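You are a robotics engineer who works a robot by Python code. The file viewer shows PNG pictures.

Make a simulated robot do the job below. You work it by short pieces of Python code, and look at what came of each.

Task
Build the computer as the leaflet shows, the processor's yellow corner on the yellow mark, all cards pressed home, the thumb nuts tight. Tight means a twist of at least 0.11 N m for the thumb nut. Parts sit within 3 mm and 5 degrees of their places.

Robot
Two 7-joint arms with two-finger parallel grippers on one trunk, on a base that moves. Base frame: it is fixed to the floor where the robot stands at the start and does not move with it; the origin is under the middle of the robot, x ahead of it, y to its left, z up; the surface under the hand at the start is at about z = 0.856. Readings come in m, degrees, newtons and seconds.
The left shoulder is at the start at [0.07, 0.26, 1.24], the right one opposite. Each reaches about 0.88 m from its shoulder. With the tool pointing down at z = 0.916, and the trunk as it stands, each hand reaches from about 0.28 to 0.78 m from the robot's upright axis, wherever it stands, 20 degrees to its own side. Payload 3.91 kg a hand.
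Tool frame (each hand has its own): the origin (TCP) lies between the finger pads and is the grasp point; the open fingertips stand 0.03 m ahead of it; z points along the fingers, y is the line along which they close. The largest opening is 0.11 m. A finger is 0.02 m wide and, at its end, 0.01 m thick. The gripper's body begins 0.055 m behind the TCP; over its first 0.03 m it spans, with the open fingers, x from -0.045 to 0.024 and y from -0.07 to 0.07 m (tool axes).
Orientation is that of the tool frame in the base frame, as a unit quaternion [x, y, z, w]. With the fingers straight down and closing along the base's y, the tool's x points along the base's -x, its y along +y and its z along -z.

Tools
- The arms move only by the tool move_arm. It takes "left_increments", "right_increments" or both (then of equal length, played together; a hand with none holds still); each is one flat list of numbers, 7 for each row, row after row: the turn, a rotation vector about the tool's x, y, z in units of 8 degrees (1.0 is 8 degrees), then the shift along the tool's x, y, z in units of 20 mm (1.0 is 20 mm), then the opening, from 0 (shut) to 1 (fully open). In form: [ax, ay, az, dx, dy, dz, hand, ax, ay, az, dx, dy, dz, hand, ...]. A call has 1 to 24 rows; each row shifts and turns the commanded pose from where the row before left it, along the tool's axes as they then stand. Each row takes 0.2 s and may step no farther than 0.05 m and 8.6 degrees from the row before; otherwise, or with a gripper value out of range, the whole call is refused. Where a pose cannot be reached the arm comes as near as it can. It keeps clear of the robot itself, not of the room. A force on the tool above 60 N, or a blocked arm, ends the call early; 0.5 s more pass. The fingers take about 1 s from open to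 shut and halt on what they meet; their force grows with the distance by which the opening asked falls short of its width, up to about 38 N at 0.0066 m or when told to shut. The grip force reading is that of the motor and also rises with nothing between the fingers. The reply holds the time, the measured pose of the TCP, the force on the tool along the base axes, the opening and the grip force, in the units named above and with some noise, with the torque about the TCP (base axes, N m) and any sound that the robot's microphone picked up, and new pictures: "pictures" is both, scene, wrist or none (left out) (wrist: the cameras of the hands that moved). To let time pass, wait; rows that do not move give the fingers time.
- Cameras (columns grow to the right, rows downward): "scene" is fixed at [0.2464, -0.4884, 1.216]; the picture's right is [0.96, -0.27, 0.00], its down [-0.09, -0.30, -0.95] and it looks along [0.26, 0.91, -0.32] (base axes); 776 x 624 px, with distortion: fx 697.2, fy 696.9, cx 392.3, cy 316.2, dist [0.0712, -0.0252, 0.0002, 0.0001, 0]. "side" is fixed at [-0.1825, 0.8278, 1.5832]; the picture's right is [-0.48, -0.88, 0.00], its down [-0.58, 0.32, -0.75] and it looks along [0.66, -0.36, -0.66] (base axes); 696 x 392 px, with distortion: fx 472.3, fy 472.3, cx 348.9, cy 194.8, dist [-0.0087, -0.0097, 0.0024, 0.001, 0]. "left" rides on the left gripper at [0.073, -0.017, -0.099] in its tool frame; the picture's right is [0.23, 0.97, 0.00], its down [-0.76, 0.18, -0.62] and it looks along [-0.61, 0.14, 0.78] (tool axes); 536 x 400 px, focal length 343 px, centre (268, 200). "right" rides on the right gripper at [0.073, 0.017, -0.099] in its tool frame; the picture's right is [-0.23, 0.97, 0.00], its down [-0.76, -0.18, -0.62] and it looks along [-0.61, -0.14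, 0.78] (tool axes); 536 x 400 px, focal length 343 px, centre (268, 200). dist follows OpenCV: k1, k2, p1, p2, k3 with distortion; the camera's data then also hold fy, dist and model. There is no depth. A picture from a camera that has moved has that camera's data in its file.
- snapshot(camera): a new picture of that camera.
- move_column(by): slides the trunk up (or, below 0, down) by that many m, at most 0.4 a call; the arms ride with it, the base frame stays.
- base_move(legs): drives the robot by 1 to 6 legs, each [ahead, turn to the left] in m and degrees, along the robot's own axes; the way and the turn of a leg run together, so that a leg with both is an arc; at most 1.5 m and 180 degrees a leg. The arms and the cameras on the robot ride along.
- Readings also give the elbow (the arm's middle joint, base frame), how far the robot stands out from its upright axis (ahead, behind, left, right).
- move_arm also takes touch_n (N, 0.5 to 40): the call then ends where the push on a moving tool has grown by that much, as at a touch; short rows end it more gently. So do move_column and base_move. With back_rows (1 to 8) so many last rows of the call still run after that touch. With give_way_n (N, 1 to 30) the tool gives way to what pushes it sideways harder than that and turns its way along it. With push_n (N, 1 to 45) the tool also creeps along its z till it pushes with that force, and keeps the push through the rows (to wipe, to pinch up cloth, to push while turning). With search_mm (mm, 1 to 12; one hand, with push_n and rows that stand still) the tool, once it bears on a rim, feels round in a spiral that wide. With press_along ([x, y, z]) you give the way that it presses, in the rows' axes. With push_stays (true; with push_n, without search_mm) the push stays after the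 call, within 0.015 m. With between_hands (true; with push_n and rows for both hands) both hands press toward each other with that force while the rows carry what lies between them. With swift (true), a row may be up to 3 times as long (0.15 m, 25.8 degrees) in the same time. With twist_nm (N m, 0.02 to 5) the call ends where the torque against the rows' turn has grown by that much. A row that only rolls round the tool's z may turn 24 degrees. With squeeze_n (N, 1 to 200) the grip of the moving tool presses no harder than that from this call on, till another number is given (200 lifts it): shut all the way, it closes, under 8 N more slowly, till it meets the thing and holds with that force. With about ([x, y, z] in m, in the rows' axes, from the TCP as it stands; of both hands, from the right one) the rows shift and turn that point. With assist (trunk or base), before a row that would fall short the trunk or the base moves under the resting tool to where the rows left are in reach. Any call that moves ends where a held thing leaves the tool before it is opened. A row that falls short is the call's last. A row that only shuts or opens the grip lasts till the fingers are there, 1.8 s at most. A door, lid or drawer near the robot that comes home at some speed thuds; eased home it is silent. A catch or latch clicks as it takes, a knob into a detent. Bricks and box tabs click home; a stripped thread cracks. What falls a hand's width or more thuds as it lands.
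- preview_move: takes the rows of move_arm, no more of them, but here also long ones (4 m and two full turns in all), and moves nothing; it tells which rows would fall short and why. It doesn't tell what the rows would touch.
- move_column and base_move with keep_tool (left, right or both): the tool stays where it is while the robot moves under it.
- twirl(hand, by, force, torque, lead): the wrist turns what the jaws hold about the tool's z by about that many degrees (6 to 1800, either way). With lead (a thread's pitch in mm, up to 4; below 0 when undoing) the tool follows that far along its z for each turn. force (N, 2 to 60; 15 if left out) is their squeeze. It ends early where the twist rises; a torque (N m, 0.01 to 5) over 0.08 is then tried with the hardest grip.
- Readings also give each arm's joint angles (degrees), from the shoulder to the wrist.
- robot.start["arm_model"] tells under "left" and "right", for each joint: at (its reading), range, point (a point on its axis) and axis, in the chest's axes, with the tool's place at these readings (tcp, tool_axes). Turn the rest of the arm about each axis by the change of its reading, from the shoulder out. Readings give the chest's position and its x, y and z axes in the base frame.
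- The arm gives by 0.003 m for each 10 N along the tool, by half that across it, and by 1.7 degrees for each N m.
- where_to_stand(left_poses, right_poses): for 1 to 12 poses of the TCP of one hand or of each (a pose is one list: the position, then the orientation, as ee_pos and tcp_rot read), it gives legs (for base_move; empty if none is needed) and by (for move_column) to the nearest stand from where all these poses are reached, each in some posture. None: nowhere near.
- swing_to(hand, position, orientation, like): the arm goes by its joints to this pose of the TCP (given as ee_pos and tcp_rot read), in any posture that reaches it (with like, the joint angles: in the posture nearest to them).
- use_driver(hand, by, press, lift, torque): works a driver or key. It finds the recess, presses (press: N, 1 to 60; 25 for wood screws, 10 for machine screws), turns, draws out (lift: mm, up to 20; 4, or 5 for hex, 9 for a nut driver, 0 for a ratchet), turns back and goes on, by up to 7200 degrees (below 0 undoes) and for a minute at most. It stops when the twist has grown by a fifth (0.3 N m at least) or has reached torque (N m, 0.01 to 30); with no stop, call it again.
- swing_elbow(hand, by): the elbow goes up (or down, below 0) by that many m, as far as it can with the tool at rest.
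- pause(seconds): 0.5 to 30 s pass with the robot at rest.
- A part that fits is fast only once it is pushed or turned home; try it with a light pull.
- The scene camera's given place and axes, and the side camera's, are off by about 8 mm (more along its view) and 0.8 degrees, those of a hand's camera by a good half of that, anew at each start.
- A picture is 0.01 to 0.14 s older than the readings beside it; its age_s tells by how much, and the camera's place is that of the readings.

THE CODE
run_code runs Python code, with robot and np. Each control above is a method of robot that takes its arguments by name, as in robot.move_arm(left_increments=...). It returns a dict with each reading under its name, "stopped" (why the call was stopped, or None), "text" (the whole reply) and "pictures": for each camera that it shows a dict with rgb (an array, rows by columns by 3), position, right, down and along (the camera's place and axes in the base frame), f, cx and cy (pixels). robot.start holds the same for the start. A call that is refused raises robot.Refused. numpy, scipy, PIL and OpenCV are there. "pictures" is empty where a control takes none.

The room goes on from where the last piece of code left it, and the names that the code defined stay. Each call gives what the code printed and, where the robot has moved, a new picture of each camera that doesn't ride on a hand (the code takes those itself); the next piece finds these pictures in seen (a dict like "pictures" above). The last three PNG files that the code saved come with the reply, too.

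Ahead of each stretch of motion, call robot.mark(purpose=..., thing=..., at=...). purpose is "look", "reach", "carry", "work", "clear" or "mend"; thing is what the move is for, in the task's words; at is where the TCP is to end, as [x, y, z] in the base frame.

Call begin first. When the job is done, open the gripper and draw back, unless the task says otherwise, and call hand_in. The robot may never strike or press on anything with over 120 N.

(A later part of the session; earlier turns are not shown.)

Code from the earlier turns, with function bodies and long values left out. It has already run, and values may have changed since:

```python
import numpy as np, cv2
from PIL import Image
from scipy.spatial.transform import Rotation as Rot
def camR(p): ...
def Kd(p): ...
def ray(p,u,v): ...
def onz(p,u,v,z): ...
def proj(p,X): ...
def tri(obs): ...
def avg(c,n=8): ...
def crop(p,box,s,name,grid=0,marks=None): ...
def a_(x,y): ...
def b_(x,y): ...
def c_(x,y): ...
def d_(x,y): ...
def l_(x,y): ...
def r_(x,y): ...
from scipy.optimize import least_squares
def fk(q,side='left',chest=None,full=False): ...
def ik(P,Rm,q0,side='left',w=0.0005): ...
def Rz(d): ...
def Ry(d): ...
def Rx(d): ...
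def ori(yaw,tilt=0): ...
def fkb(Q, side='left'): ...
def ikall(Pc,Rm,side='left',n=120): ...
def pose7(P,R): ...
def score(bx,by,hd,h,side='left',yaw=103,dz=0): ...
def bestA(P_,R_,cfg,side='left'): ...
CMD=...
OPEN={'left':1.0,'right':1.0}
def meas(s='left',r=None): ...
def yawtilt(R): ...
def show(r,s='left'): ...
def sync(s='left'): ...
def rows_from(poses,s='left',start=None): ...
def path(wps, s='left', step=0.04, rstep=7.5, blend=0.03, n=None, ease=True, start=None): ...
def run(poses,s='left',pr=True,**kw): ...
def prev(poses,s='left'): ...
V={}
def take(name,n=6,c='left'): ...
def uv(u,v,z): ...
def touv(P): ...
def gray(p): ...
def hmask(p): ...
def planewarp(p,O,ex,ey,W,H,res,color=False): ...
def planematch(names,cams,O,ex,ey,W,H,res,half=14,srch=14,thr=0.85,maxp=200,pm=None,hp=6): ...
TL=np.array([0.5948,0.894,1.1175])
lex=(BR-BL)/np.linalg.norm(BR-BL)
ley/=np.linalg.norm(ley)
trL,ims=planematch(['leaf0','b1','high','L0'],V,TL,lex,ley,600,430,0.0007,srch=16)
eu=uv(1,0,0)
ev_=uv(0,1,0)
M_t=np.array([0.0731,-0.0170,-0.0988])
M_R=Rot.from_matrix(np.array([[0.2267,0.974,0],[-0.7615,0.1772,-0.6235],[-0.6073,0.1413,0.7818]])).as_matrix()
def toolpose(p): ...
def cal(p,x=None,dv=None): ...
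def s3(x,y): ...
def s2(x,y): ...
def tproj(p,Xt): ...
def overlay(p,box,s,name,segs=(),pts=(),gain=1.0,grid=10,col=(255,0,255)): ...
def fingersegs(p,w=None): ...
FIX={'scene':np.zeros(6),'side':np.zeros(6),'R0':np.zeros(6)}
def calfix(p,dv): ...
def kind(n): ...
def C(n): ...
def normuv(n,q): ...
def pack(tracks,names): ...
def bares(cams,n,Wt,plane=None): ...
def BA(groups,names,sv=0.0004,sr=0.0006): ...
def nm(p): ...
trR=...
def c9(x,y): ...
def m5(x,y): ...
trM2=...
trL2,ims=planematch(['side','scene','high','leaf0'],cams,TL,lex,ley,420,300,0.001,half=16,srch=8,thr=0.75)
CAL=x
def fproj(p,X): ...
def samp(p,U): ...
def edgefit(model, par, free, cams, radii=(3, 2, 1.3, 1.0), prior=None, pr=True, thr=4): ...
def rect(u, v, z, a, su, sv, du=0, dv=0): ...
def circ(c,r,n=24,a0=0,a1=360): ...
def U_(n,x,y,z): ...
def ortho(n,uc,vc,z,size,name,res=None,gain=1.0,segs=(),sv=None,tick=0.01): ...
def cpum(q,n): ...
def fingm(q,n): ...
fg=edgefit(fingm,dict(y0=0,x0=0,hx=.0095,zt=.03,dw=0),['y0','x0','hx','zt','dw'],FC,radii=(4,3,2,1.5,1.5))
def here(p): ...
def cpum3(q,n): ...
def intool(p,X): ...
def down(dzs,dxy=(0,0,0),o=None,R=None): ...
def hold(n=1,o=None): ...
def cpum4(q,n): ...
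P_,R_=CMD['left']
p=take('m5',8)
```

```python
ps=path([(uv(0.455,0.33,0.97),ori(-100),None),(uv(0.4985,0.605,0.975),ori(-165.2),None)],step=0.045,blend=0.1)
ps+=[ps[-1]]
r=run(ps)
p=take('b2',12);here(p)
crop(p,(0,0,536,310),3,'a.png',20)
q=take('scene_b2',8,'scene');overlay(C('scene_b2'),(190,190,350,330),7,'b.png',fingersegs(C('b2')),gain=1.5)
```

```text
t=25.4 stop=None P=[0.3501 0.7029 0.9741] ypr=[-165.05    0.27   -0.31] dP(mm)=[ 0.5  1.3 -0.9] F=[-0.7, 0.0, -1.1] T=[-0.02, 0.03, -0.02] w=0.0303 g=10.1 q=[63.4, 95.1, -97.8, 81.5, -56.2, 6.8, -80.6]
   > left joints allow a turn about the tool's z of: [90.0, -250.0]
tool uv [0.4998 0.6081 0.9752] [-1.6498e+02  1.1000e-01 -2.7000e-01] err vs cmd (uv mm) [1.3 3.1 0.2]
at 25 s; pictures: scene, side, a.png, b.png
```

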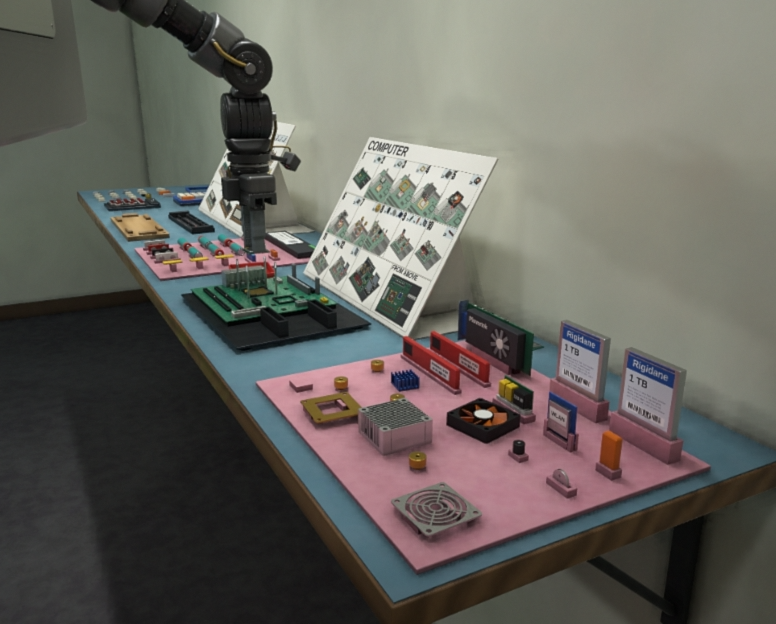

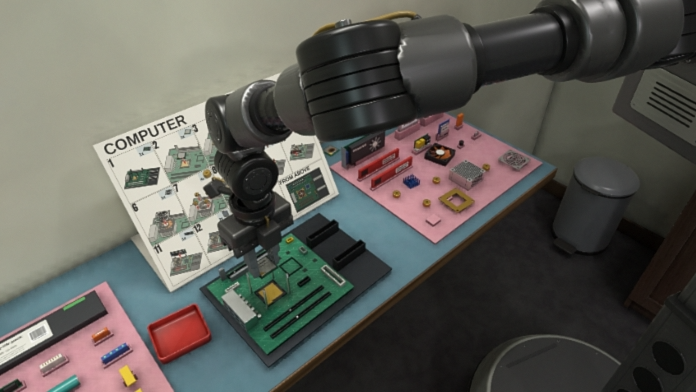

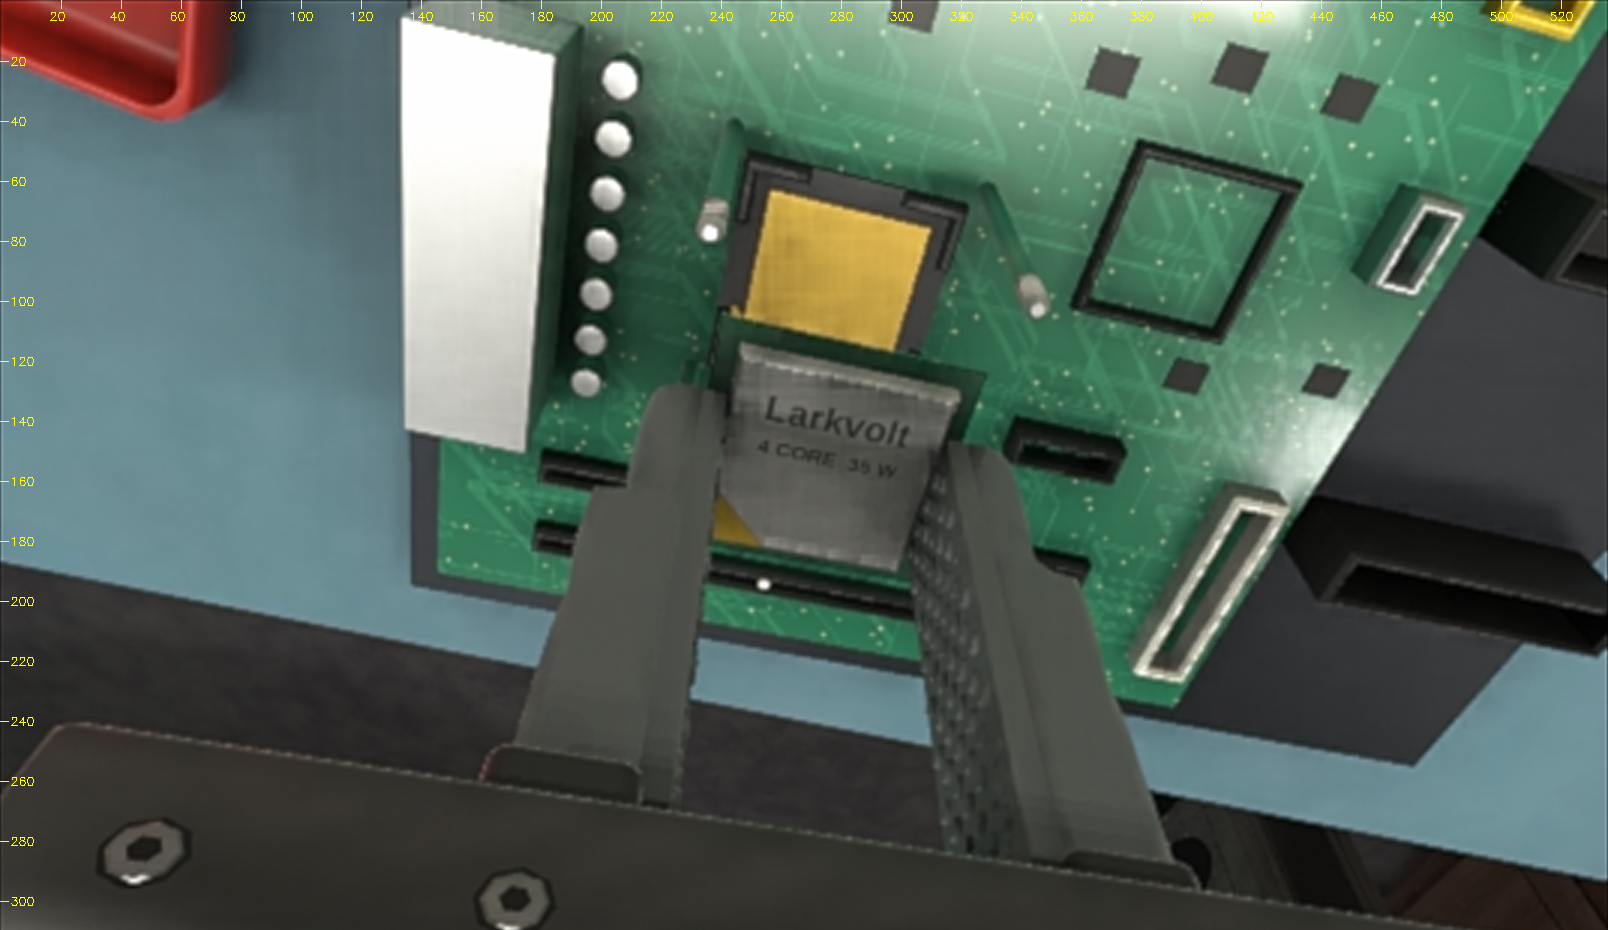

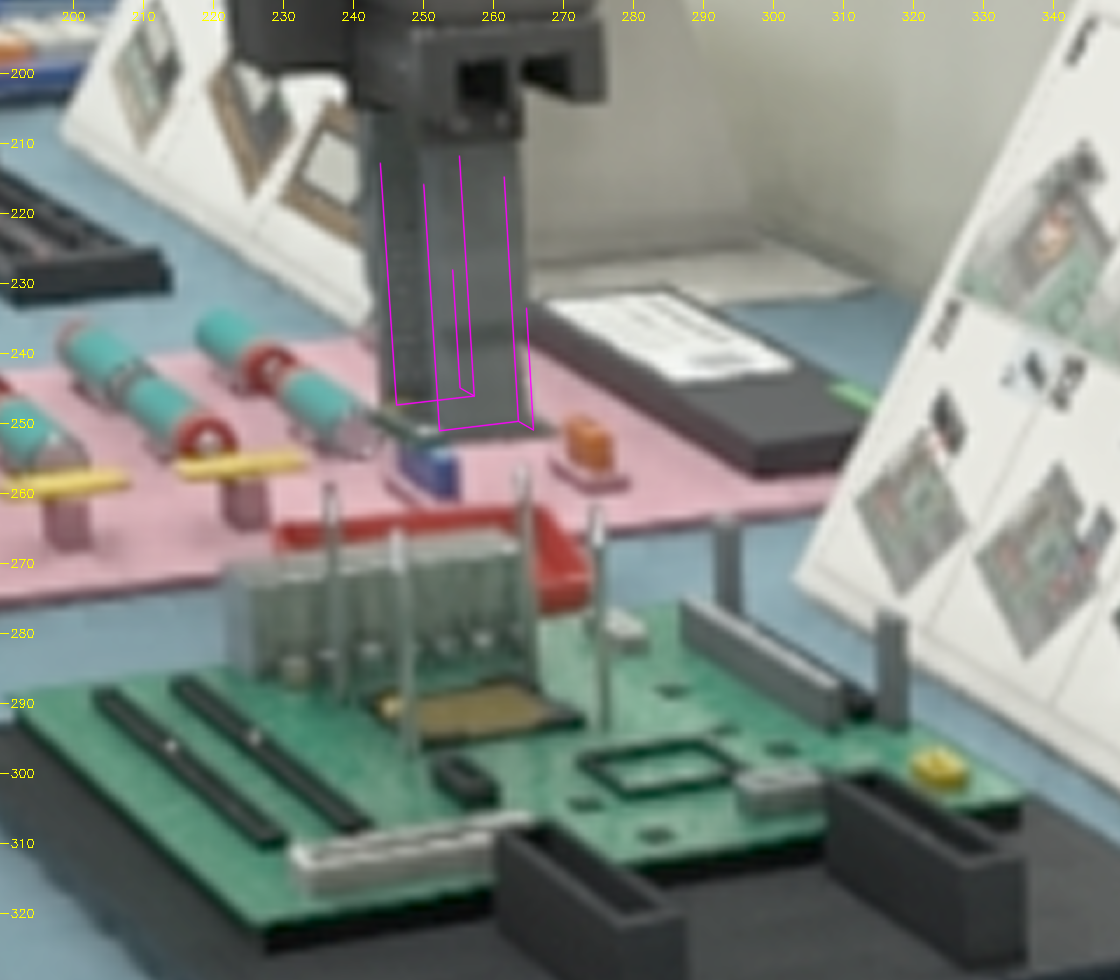

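```python
def toolcam(p):
    R_=Rot.from_matrix(camR(p).T@M_R).as_matrix(); return np.array(p['position'])-R_@M_t,R_
def toolpose(p):
    if 'tp' not in p:
        Pa,Ra=toolcam(p); Pb,Rb=meas('left',p['r'])
        p['tp']=((Pa+Pb)/2,Rot.from_matrix([Ra,Rb]).mean(weights=[.6,.4]).as_matrix())
    return p['tp']
# finger edge observations (fixed pixels) for the calibration
def edgepts(p,sg,rad=1.5,thr=4):
    out=[]
    for i,pl in enumerate(sg):
        u=fproj(p,pl);d=u[1]-u[0];L=np.linalg.norm(d);m=max(1,int(L/2.5));ts=(np.arange(m)+.5)/m
        nr=np.array([-d[1],d[0]])/L;U=fproj(p,pl[0]+ts[:,None]*(pl[1]-pl[0]))
        s=np.arange(-rad-.5,rad+.51,0.125);I=samp(p,U[:,None]+s[None,:,None]*nr)
        g=np.linalg.norm(I[:,8:]-I[:,:-8],axis=2);k=g.argmax(1)
        for t,a,kk,gg in zip(ts,U,k,g):
            if 0<kk<len(gg)-1 and gg[kk]>thr: out.append((i,t,nr,a+s[4:-4][kk]*nr))
    return out
FOBS=[]
FC={n:C(n) for n in ['leaf0','m1','m2','high','b1','m3b']}
for n,p in FC.items():
    w=p['r']['left_gripper_width']; sg=fingm(fg,n); P_,R_=p['tool']
    for i,t,nr,q in edgepts(p,sg):
        X=((sg[i][0]+t*(sg[i][1]-sg[i][0]))-P_)@R_-[fg['x0'],fg['y0'],fg['zt']-0.03]
        FOBS.append(np.r_[X,nr,q])
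FOBS=np.array(FOBS);print(len(FOBS))
def fres(x,nu):
    X=FOBS[:,:3].copy(); X[:,1]+=np.sign(X[:,1])*nu[0]*1e-3; X[:,0]*=1+nu[1]*0.1; X[:,2]+=nu[2]*1e-3
    c=(X-M_t-x[:3])@(Rot.from_rotvec(x[3:6]).as_matrix()@M_R).T
    return (((c[:,:2]/c[:,2:])*342.9+[267.5,199.5]-FOBS[:,5:7])*FOBS[:,3:5]).sum(1)
def BA(groups,names,sv=0.0005,sr=0.001):
    G=[(pack(t,names),pl,sg) for t,pl,sg in groups]; nv=len(names)
    sc=np.array([np.r_[[0.008]*3,[0.014]*3] if kind(n) else np.r_[[sv]*3,[sr]*3] for n in names])
    def un(z):
        x=np.zeros(9);x[:6]=z[:6]*1e-3
        return x,z[6:6+6*nv].reshape(nv,6)*sc,z[6+6*nv:]
    def f(z,ret=False):
        x,dv,pl=un(z); cams=[calfix(V[n],dv[i]) if kind(n) else cal(V[n],x,dv[i]) for i,n in enumerate(names)]
        out=[];Xs=[]
        for (U,Wt),p_,sg in G:
            plane=None
            if p_=='leaf':
                n_=np.cross(lex,ley)+pl[0]*1e-2*lex+pl[1]*1e-2*ley;n_/=np.linalg.norm(n_);plane=(n_,n_@TL+pl[2]*1e-3)
            if p_=='board': plane=(np.array([0,0,1.]),0.8695+pl[3]*1e-3)
            e,X=bares(cams,U,Wt,plane);out.append(e);Xs.append(X)
        if ret: return out,Xs
        ee=[]
        for e,g in zip(out,G):
            s=np.linalg.norm(e,axis=1,keepdims=True)/g[2]+1e-9
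            ee.append((e/g[2]*np.sqrt(np.log1p(s*s))/s).ravel())
        fr=fres(x,pl[4:7])/0.5; ee.append(np.sign(fr)*np.sqrt(np.log1p(fr*fr))*0.5)
        return np.concatenate(ee+[z[:3]/4,z[3:6]/7,z[6:6+6*nv],pl[:4]*0.01,pl[4:7]/[.5,.5,.5]])
    z0=np.zeros(6+6*nv+7); z0[:6]=CAL[:6]*1e3
    for i,n in enumerate(names):
        if kind(n): z0[6+6*i:12+6*i]=FIX[kind(n)]/sc[i]
    s=least_squares(f,z0,max_nfev=60); x,dv,pl=un(s.x); out,Xs=f(s.x,True)
    cov=np.linalg.inv(s.jac.T@s.jac)
    print('cal',(x[:6]*1e3).round(2),'sd',np.sqrt(np.diag(cov))[:6].round(2),'pl',pl.round(2),'med err',[float(np.median(np.linalg.norm(e,axis=1)).round(2)) for e in out])
    return x,dict(zip(names,dv)),Xs,out,pl
DV={}
def C(n):
    k=kind(n)
    return calfix(V[n],FIX[k]) if k else cal(V[n],dv=DV.get(n))
# mask of the bare board surface (u,v boxes to leave out)
OB=uv(0.62,0.70,0.869)
def boardmask(W,H,res,extra=()):
    m=np.zeros((H,W),np.uint8)
    def box(u0,u1,v0,v1,val): cv2.rectangle(m,(int((0.70-v1)/res),int((0.62-u1)/res)),(int((0.70-v0)/res),int((0.62-u0)/res)),val,-1)
    box(.408,.592,.49,.68,1)
    for b in [(.468,.528,.575,.64),(.413,.453,.518,.665),(.562,.595,.545,.665),(.455,.545,.64,.69),(.545,.563,.632,.675),(.415,.485,.48,.51),(.525,.592,.48,.515),(.467,.487,.523,.565),(.502,.547,.518,.565)]+list(extra): box(*b,0)
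    return m
bn=['b2','b1','L0','high']
trB2,imb=planematch(bn,{n:C(n) for n in bn},OB,-ev_,-eu,625,575,0.0004,half=9,srch=12,thr=0.7,pm=boardmask(625,575,0.0004),maxp=300,hp=5)
print(len(trB2),[sum(n in t for t in trB2) for n in bn])
trM3=[dict(t) for t in trM2]
trM3[9]['b2']=s3(1037,310);trM3[10]['b2']=s3(709,233)
names=['L0','high','leaf0','b1','b2','m1','m2','scene','side','R0']
x,dv,Xs,out,pl=BA([(trL,'leaf',0.4),(trB2,'board',0.4),(trM3,None,0.5),(trR,None,1.0),(trL2,'leaf',0.6)],names)
for n in names: print(n,(dv[n]*1e3).round(2))
print(np.array([touv(X) for X in Xs[2]]).round(4))
```

```text
310
267 [179, 244, 240, 69]
cal [ 4.53 -2.91 -1.2   0.09  5.42 -0.89] sd [0.16 0.12 0.32 0.38 0.69 0.38] pl [ 0.54  0.35  8.14 -1.07 -0.06  0.04  0.12] med err [0.05, 0.13, 0.36, 0.29, 0.05]
L0 [-0.03 -0.51 -0.31 -0.8   0.43  0.11]
high [-0.45 -0.31  0.72  0.09  0.57 -0.17]
leaf0 [-0.02  0.28  0.58  0.   -0.17 -0.05]
b1 [ 1.03 -0.33 -0.22 -0.54 -1.07 -0.12]
b2 [-0.49  0.04 -0.29  0.21  0.8   0.4 ]
m1 [-0.28  0.26 -0.44  0.33  0.27  0.05]
m2 [ 0.29  0.6  -0.08  0.17 -0.03  0.1 ]
scene [ 9.98  0.1   9.06 -9.03 -3.5   2.65]
side [-2.86  2.02 -2.17  2.45 -0.92 -1.51]
R0 [ 0.53  0.56  0.93  0.89  6.34 -0.17]
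[[0.5386 0.2294 0.8672]
 [0.4722 0.2013 0.8675]
 [0.4611 0.1661 0.8642]
 [0.411  0.1696 0.8645]
 [0.408  0.1199 0.8642]
 [0.385  0.273  0.8549]
 [0.4114 0.2088 0.8677]
 [0.4449 0.2043 0.8642]
 [0.4749 0.5788 0.9253]
 [0.5245 0.5803 0.9254]
 [0.523  0.6305 0.9255]
 [0.4732 0.6284 0.9247]]
at 25 s; pictures: none, as the robot has not moved
```

```python
CAL=x; DV={n:dv[n] for n in names if not kind(n)}
for k in FIX: FIX[k]=dv[k]
ZB=0.8695+pl[3]*1e-3; OB=uv(0.62,0.70,ZB); BW,BH,BRES=625,575,0.0004
def hp(im): im=cv2.GaussianBlur(im,(0,0),1.0); return im-cv2.GaussianBlur(im,(0,0),5)
REF={}
def addref(n,extra=()):
    im,mk=planewarp(C(n),OB,-ev_,-eu,BW,BH,BRES); im=hp(im)
    mk=cv2.erode(mk,np.ones((25,25),np.uint8),borderValue=0)*boardmask(BW,BH,BRES,extra)
    cs=cv2.goodFeaturesToTrack(im,400,0.002,8,mask=mk,blockSize=7)[:,0].astype(int)
    REF[n]=(im,cs)
addref('b1');addref('b2')
def regboard(n,half=9,pr=True,thr=0.72):
    DV.pop(n,None); d=np.zeros(6)
    for it,srch in enumerate((10,4)):
        p=cal(V[n],dv=d); im,mk=planewarp(p,OB,-ev_,-eu,BW,BH,BRES); im=hp(im); mk=cv2.erode(mk,np.ones((21,21),np.uint8),borderValue=0)
        Xw=[];Uo=[];b=half+srch+1
        for rn,(ri,cs) in REF.items():
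            for x,y in cs:
                if not(b<x<BW-b and b<y<BH-b) or not mk[y,x]: continue
                c=cv2.matchTemplate(im[y-half-srch:y+half+srch+1,x-half-srch:x+half+srch+1],ri[y-half:y+half+1,x-half:x+half+1],cv2.TM_CCOEFF_NORMED)
                j,i=np.unravel_index(c.argmax(),c.shape)
                if c[j,i]<thr or min(i,j)==0 or max(i,j)==2*srch: continue
                k=np.linalg.lstsq(QA,c[j-1:j+2,i-1:i+2].ravel(),rcond=None)[0]; Hh=np.array([[2*k[3],k[4]],[k[4],2*k[5]]]); e=np.linalg.eigvalsh(-Hh)
                if e[0]<0.2*e[1]: continue
                s=-np.linalg.solve(Hh,k[1:3])
                Xw.append(OB-x*BRES*ev_-y*BRES*eu); Uo.append(fproj(p,OB-(x+i-srch+s[0])*BRES*ev_-(y+j-srch+s[1])*BRES*eu)[0])
        Xw=np.array(Xw);Uo=np.array(Uo); sc=np.r_[[.001]*3,[.0012]*3]
        if len(Xw)<5: print('regboard: too few',len(Xw)); return C(n)
        def f(z):
            e=(fproj(cal(V[n],dv=z*sc),Xw)-Uo)/0.4; s=np.linalg.norm(e,axis=1,keepdims=True)+1e-9
            return np.r_[(e*np.sqrt(np.log1p(s*s))/s).ravel(),z]
        e0=np.linalg.norm(fproj(p,Xw)-Uo,axis=1)
        z0=d/sc
        if it==0:
            sh=np.median(np.array([onz(p,*u_,ZB) for u_ in Uo])-Xw,0); z0=np.r_[-sh,0,0,0]/sc
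        d=least_squares(f,z0).x*sc
    DV[n]=d; p=C(n); e=np.linalg.norm(fproj(p,Xw)-Uo,axis=1)
    if pr: print('reg',n,'n',len(Xw),'inl',int((e<0.5).sum()),'med',np.median(e).round(2),'shift uv mm',(touv(d[:3])*1e3).round(2),'rot',np.degrees(d[3:]).round(2),'tool',touv(p['tool'][0]).round(4),yawtilt(p['tool'][1]))
    return p
QA=np.array([[1,a,b_,a*a,a*b_,b_*b_] for b_ in (-1,0,1) for a in (-1,0,1)],float)
def Ls(a,b,t0,t1): return np.array([a+(b-a)*t0,a+(b-a)*t1])
def sockm(q,n):
    g=rect(q['u'],q['v'],q['z'],q['a'],q['s'],q['s'])
    if n=='b2': return [g[1:3],Ls(g[0],g[1],.35,1),Ls(g[2],g[3],0,.6)]
    return [g[:3],Ls(g[2],g[3],0,.7),Ls(g[3],g[4],.3,1)]
cams={n:C(n) for n in ['b1','b2','L0']}
sock=edgefit(sockm,dict(u=.4985,v=.605,z=.871,a=1.8,s=.033),['u','v','z','a','s'],cams)
a=ortho('b2',sock['u'],sock['v'],sock['z']+.0025,0.06,None,gain=2.0,res=0.00008,segs=[rect(sock['u'],sock['v'],sock['z']+.0025,sock['a'],.037,.037)])
b=ortho('b1',sock['u'],sock['v'],sock['z']+.0025,0.06,None,gain=2.0,res=0.00008,segs=[rect(sock['u'],sock['v'],sock['z']+.0025,sock['a'],.037,.037)])
Image.fromarray(np.hstack([a,b])).save('a.png')
def inhand(p,q,pts_): 
    P_,R_=p['tool']; return np.array(pts_)@(R_@Rz(q['a'])).T+P_+R_@[q['x'],q['y'],q['z']]
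def sq(s,z=0,sy=None): sy=sy or s; return np.array([[-s/2,-sy/2,z],[s/2,-sy/2,z],[s/2,sy/2,z],[-s/2,sy/2,z],[-s/2,-sy/2,z]])
def cpuh(q,n):
    p=HC[n];top=inhand(p,q,sq(q['s']));bot=inhand(p,q,sq(q['s'],.0015))
    return [bot[1:3],Ls(top[0],top[1],.75,1),Ls(top[2],top[3],0,.25),Ls(top[3],top[4],.1,.85)]
HC={'m5':C('m5')}
ch=edgefit(cpuh,dict(x=.002,y=0,z=.0302,a=0,s=.037),['x','y','a','s'],HC)
overlay(HC['m5'],(200,90,360,220),7,'b.png',cpuh(ch,'m5'),gain=1.5)
overlay(C('b2'),(200,90,360,220),7,'c.png',(HC.update(b2=C('b2')) or cpuh(ch,'b2')),gain=1.8)
```

```text
{'u': 0.4989, 'v': 0.6049, 'z': 0.8705, 'a': 1.73, 's': 0.0324} n 167 med 0.11
{'x': 0.0019, 'y': -0.0001, 'a': 0.06, 's': 0.0368} n 89 med 0.14
at 25 s; pictures: a.png, b.png, c.png
```

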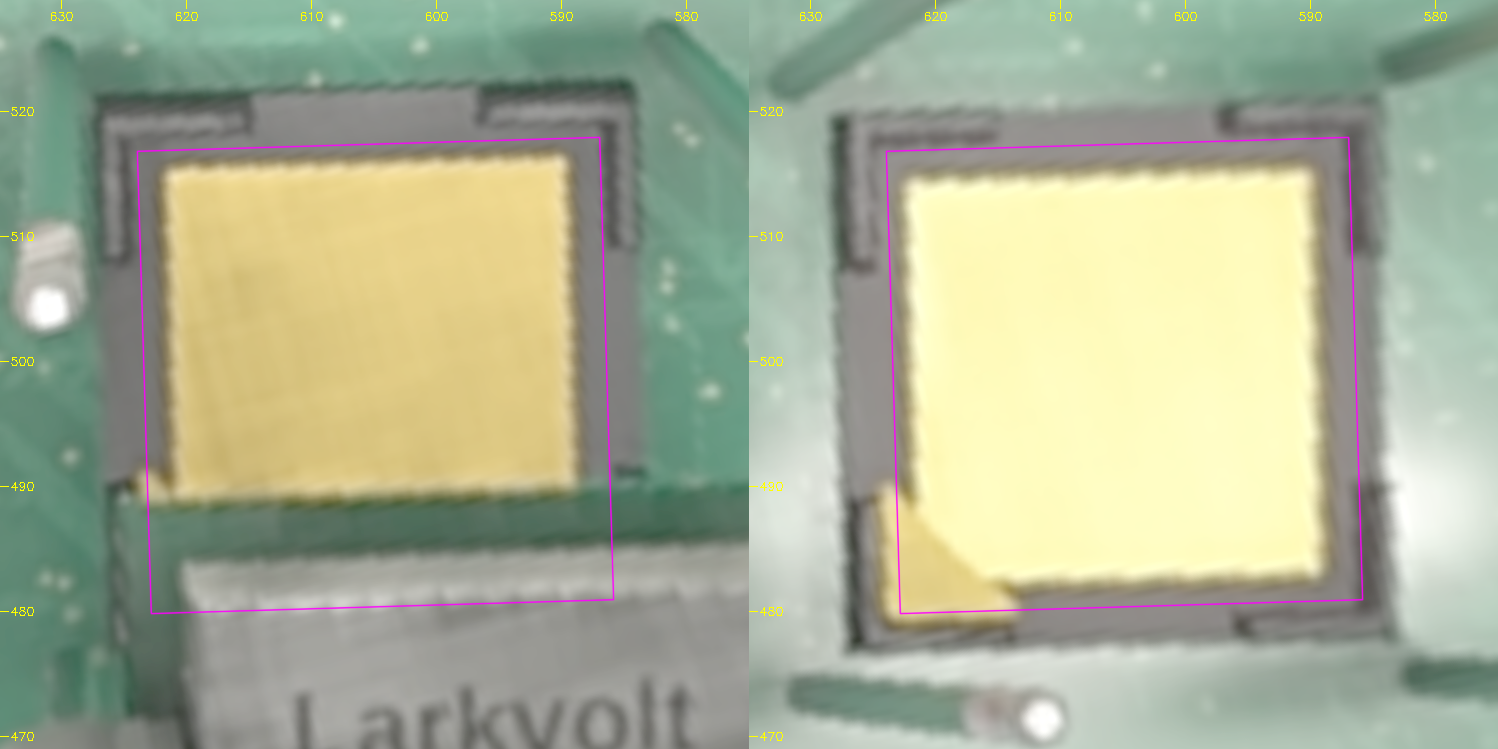

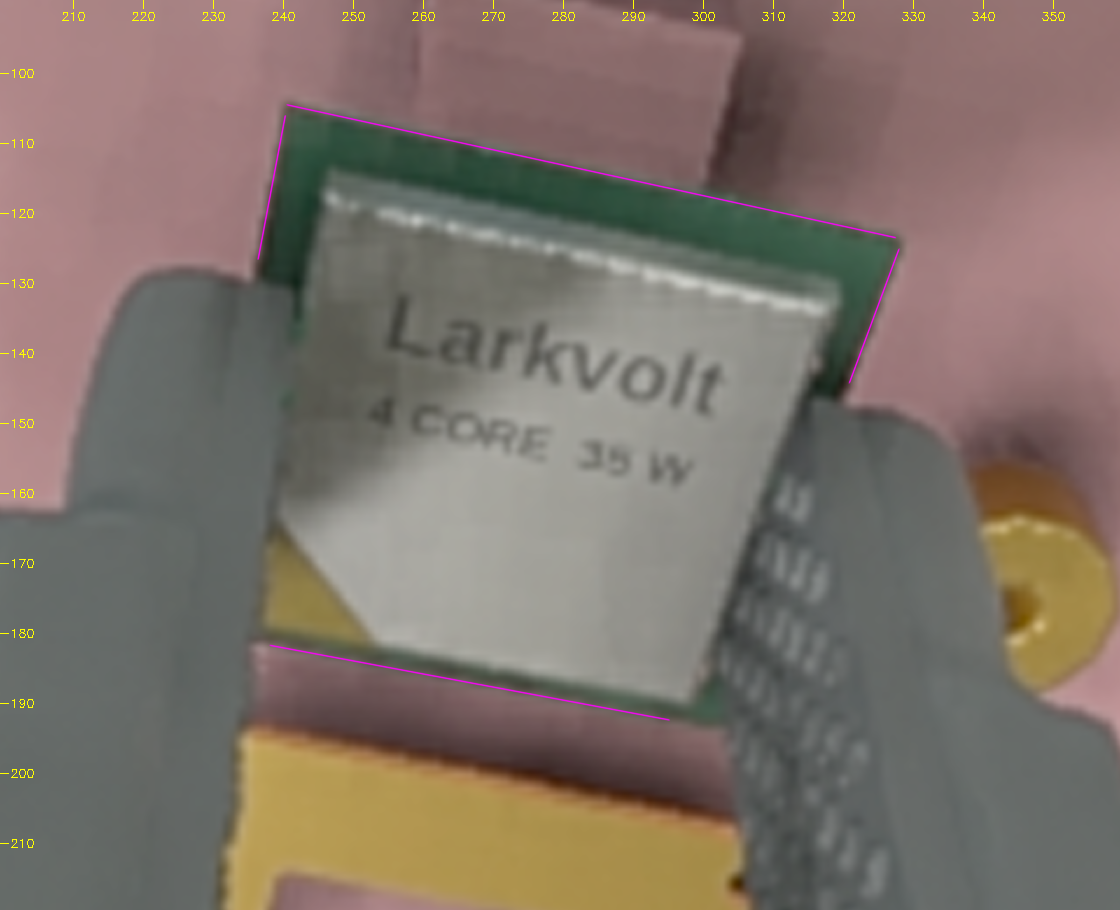

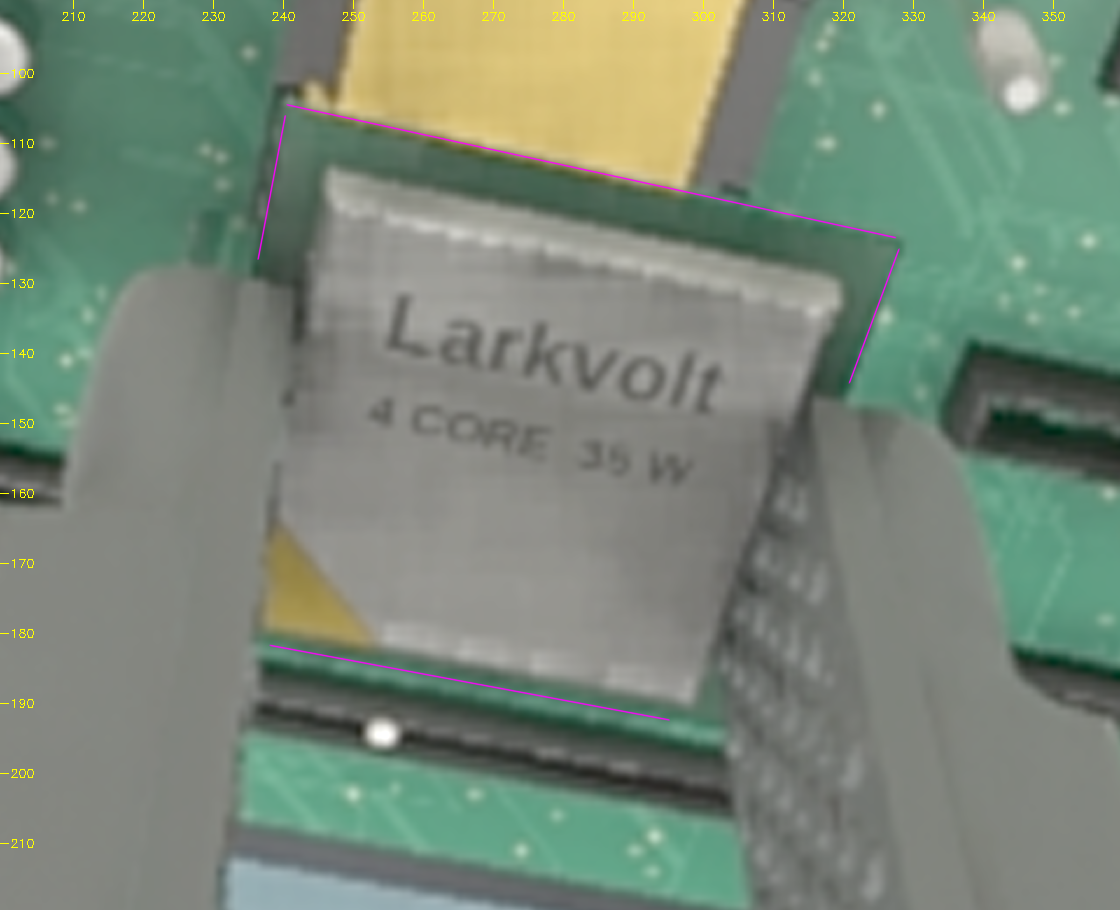

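```python
def aim(p,Xt,target,Rt=None):
    # commanded pose that brings the tool-frame point Xt to target, from the pose measured in picture p
    Pm,Rm=p['tool']; Pc,Rc=CMD['left']; Rt=Rm if Rt is None else Rt
    Pn=np.array(target)-Rt@np.array(Xt)
    print('move by uv mm',(touv(Pn-Pm)*1e3).round(2),'turn',np.degrees(Rot.from_matrix(Rt@Rm.T).as_rotvec()).round(2))
    return Pc+Pn-Pm,Rt@Rm.T@Rc
AB=1.75
p=C('b2');print(touv(p['tool'][0]),yawtilt(p['tool'][1]))
Xc=[.0019,-.0001,.0317]
Pn,Rn=aim(p,Xc,uv(sock['u'],sock['v'],0.877),ori(-167+AB))
ps=path([(Pn+[0,0,0.05],Rn,None),(Pn,Rn,None)],step=0.02,blend=0.01);ps+=[ps[-1]]
r=run(ps)
take('b3',10);p=regboard('b3')
print('cpu at',touv(p['tool'][0]+p['tool'][1]@Xc).round(4))
overlay(p,(180,60,400,230),6,'a.png',[rect(sock['u'],sock['v'],sock['z']+.0025,AB,.039,.039)],gain=1.8)
```

```text
[0.49903202 0.60725762 0.97435471] [-1.6499e+02  1.3000e-01 -3.1000e-01]
move by uv mm [ -2.04  -2.51 -65.65] turn [-0.33  0.05 -0.26]
t=26.9 stop=None P=[0.3486 0.6984 0.9097] ypr=[-1.6552e+02 -1.6000e-01  3.3000e-01] dP(mm)=[ 0.4 -0.3  0.4] F=[0.0, 0.1, 0.2] T=[0.0, -0.02, -0.01] w=0.0303 g=10.6 q=[56.3, 88.7, -104.4, 76.3, -42.6, 9.8, -77.6]
   > left joints allow a turn about the tool's z of: [90.0, -250.0]
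reg b3 n 189 inl 153 med 0.27 shift uv mm [ 0.1   0.6  -0.79] rot [ 0.03  0.04 -0.05] tool [0.4971 0.6028 0.9095] [-165.53   -0.2     0.28]
cpu at [0.4989 0.6028 0.8778]
at 27 s; pictures: scene, side, a.png
```

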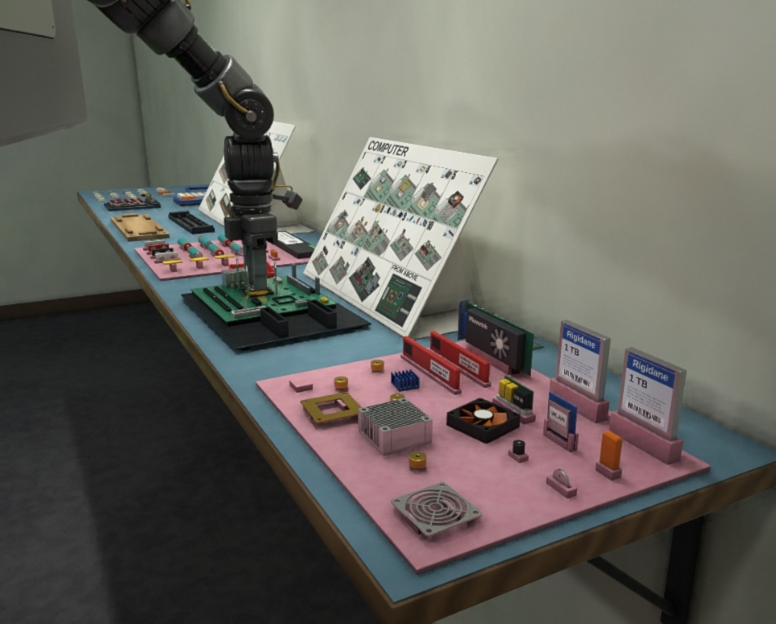

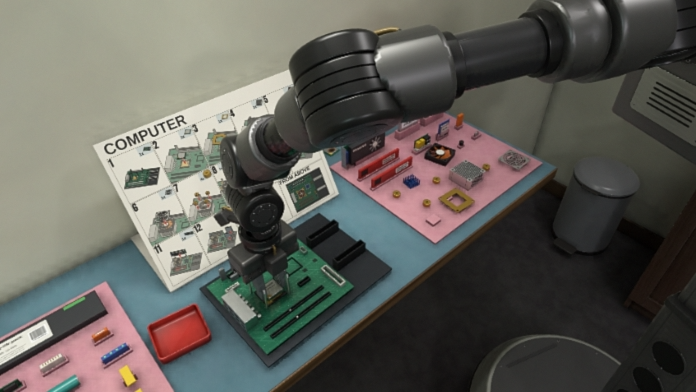

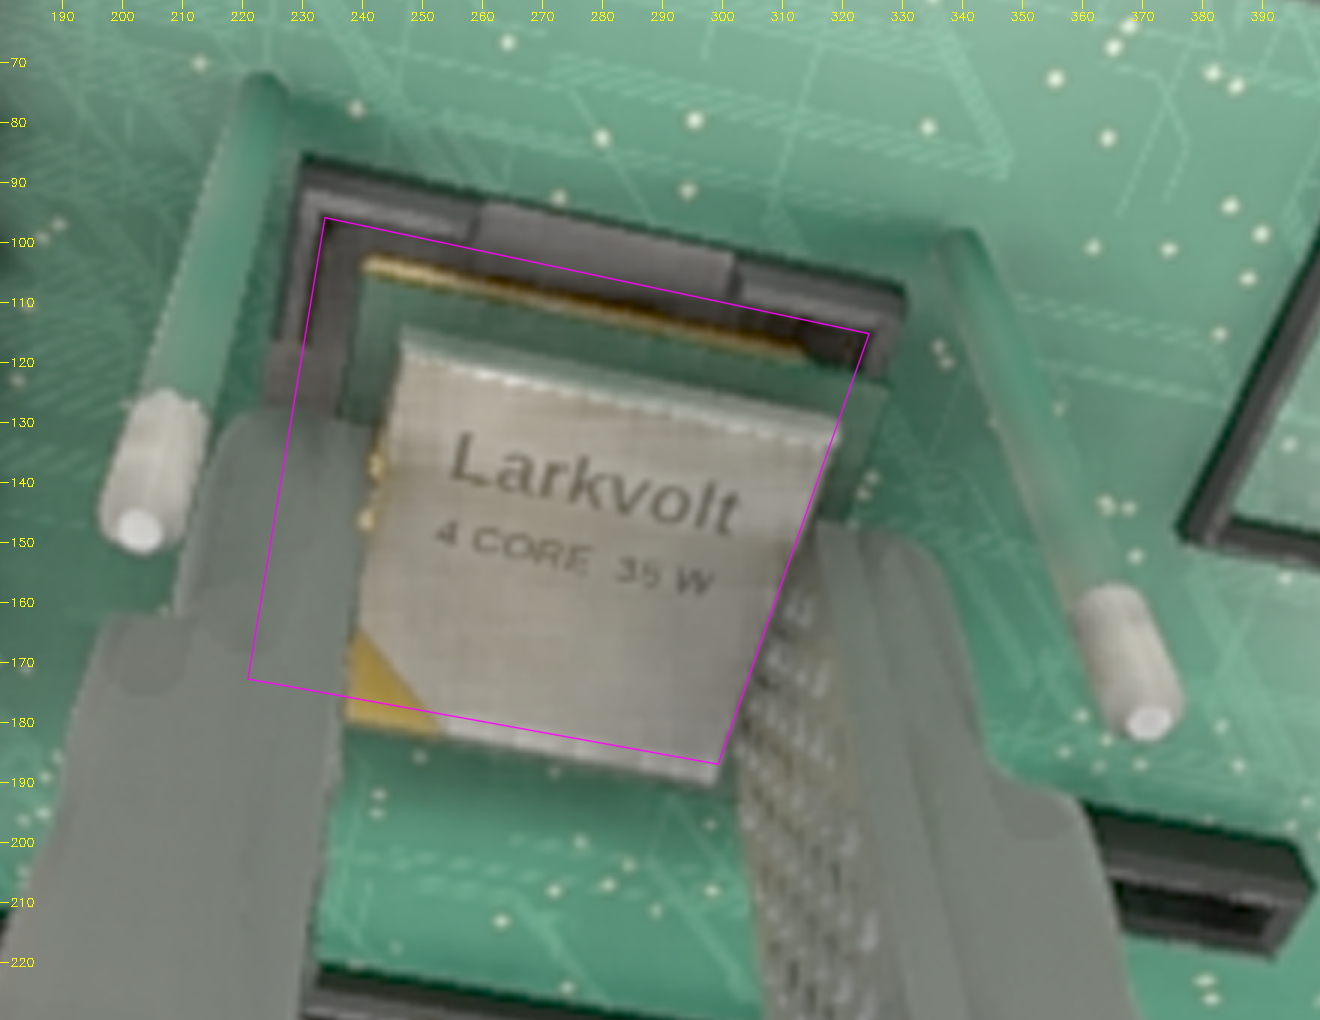

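```python
Pn,Rn=aim(p,Xc,uv(sock['u'],sock['v'],0.8748),ori(-167+AB))
Rn=ori(-167+AB)
r=run([(Pn+[0,0,0.001],Rn,0),(Pn,Rn,0),(Pn,Rn,0)])
take('b4',10);p=regboard('b4')
print('cpu at',touv(p['tool'][0]+p['tool'][1]@Xc).round(4))
overlay(p,(180,60,400,230),6,'a.png',[rect(sock['u'],sock['v'],sock['z']+.0025,AB,.039,.039)],gain=1.8)
```

```text
move by uv mm [-0.09  1.92 -2.97] turn [ 0.32 -0.12  0.28]
t=27.7 stop=None P=[0.3475 0.7011 0.9058] ypr=[-165.52   -0.27    0.31] dP(mm)=[-0.2  0.5 -0.6] F=[-0.7, 0.2, 0.0] T=[0.0, -0.03, 0.01] w=0.0303 g=10.5 q=[55.7, 88.2, -104.7, 75.4, -41.9, 10.3, -77.7]
   > left joints allow a turn about the tool's z of: [90.0, -250.0]
reg b4 n 188 inl 156 med 0.29 shift uv mm [-0.03  0.6   0.32] rot [ 0.08  0.01 -0.06] tool [0.4968 0.6052 0.9063] [-165.54   -0.2     0.24]
cpu at [0.4986 0.6052 0.8746]
at 28 s; pictures: scene, side, a.png
```

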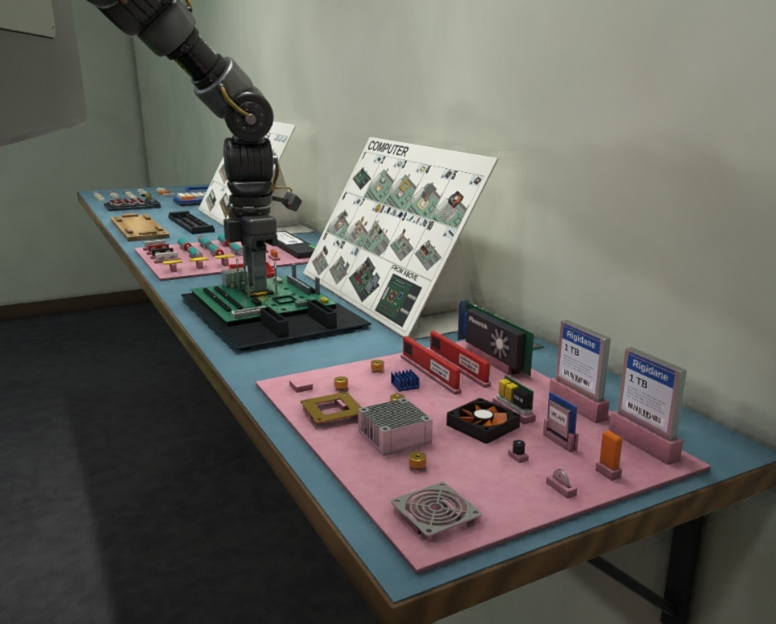

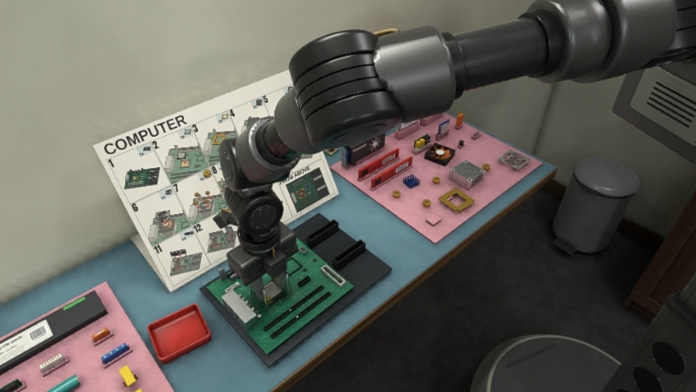

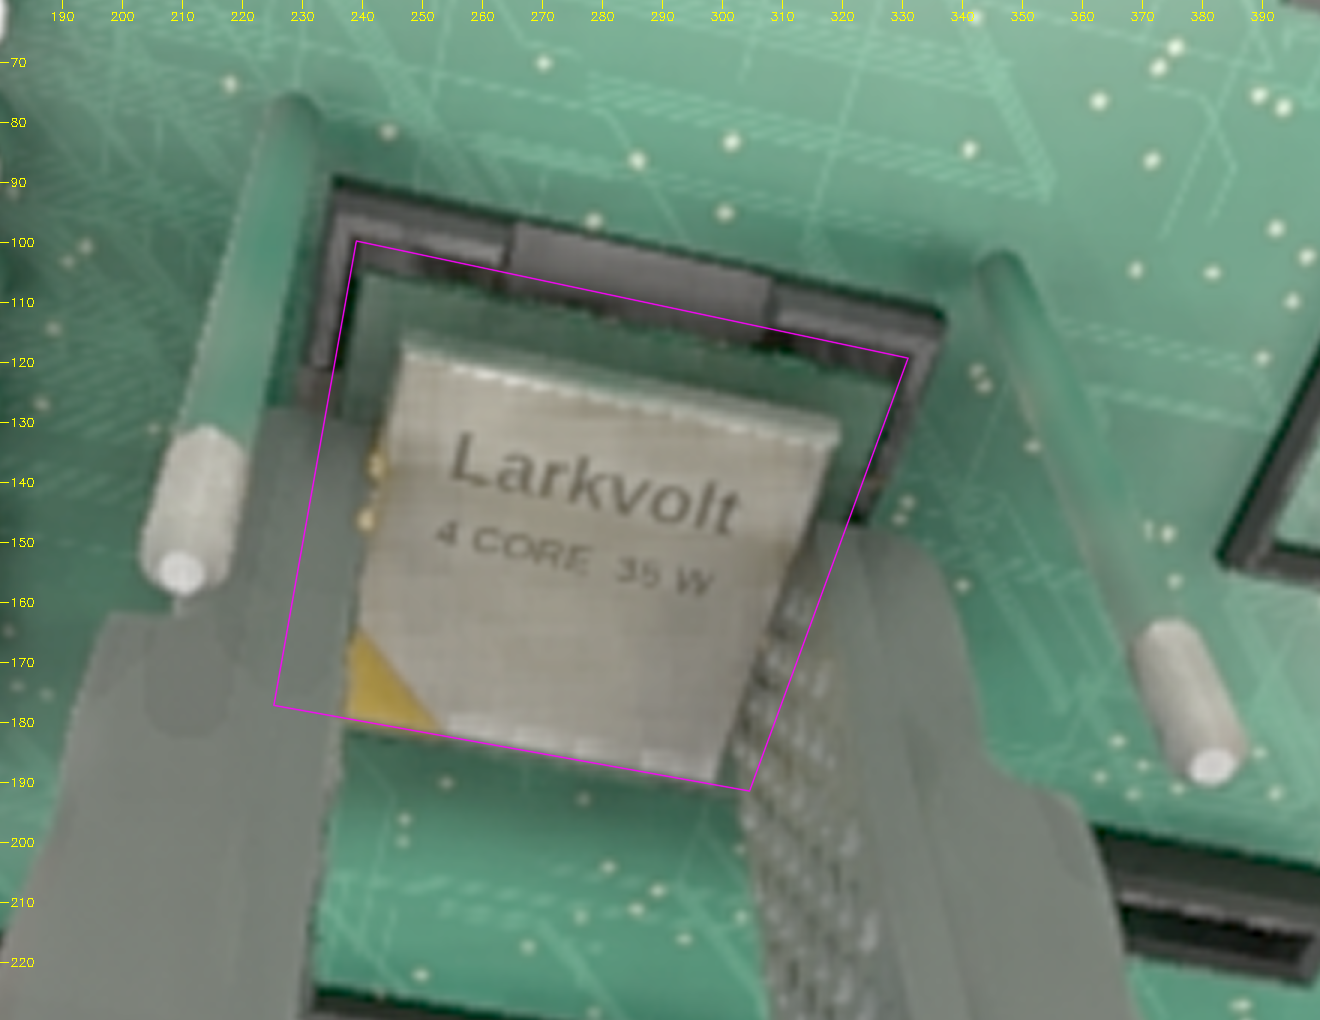

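```python
r=run(down([0.001]*7,dxy=uv(0.0003,-0.0003,0)),touch_n=2.5)
take('b5',10);p=regboard('b5')
print('cpu at',touv(p['tool'][0]+p['tool'][1]@Xc).round(4))
overlay(p,(180,60,400,230),6,'a.png',[],gain=1.8)
```

```text
t=29.1 stop=stopped in row 4 (left hand): the force on the tool changed by as much as was asked; the commanded pose now lies on the row's line, as far along as the tool got P=[0.3483 0.7008 0.9043] ypr=[-165.52   -0.27    0.31] dP(mm)=[0.3 0.4 4.9] F=[0.4, -0.2, 1.2] T=[-0.03, 0.0, 0.0] w=0.0303 g=10.4 q=[55.4, 87.9, -104.9, 75.0, -41.5, 10.4, -77.6]
   > left joints allow a turn about the tool's z of: [90.0, -250.0]
   > stopped in row 4 (left hand): the force on the tool changed by as much as was asked; the commanded pose now lies on the row's line, as far along as the tool got
reg b5 n 186 inl 142 med 0.31 shift uv mm [ 0.06 -0.   -0.5 ] rot [ 0.08  0.02 -0.03] tool [0.4971 0.6053 0.904 ] [-165.54   -0.22    0.21]
cpu at [0.4989 0.6053 0.8722]
at 29 s; pictures: scene, side, a.png
```

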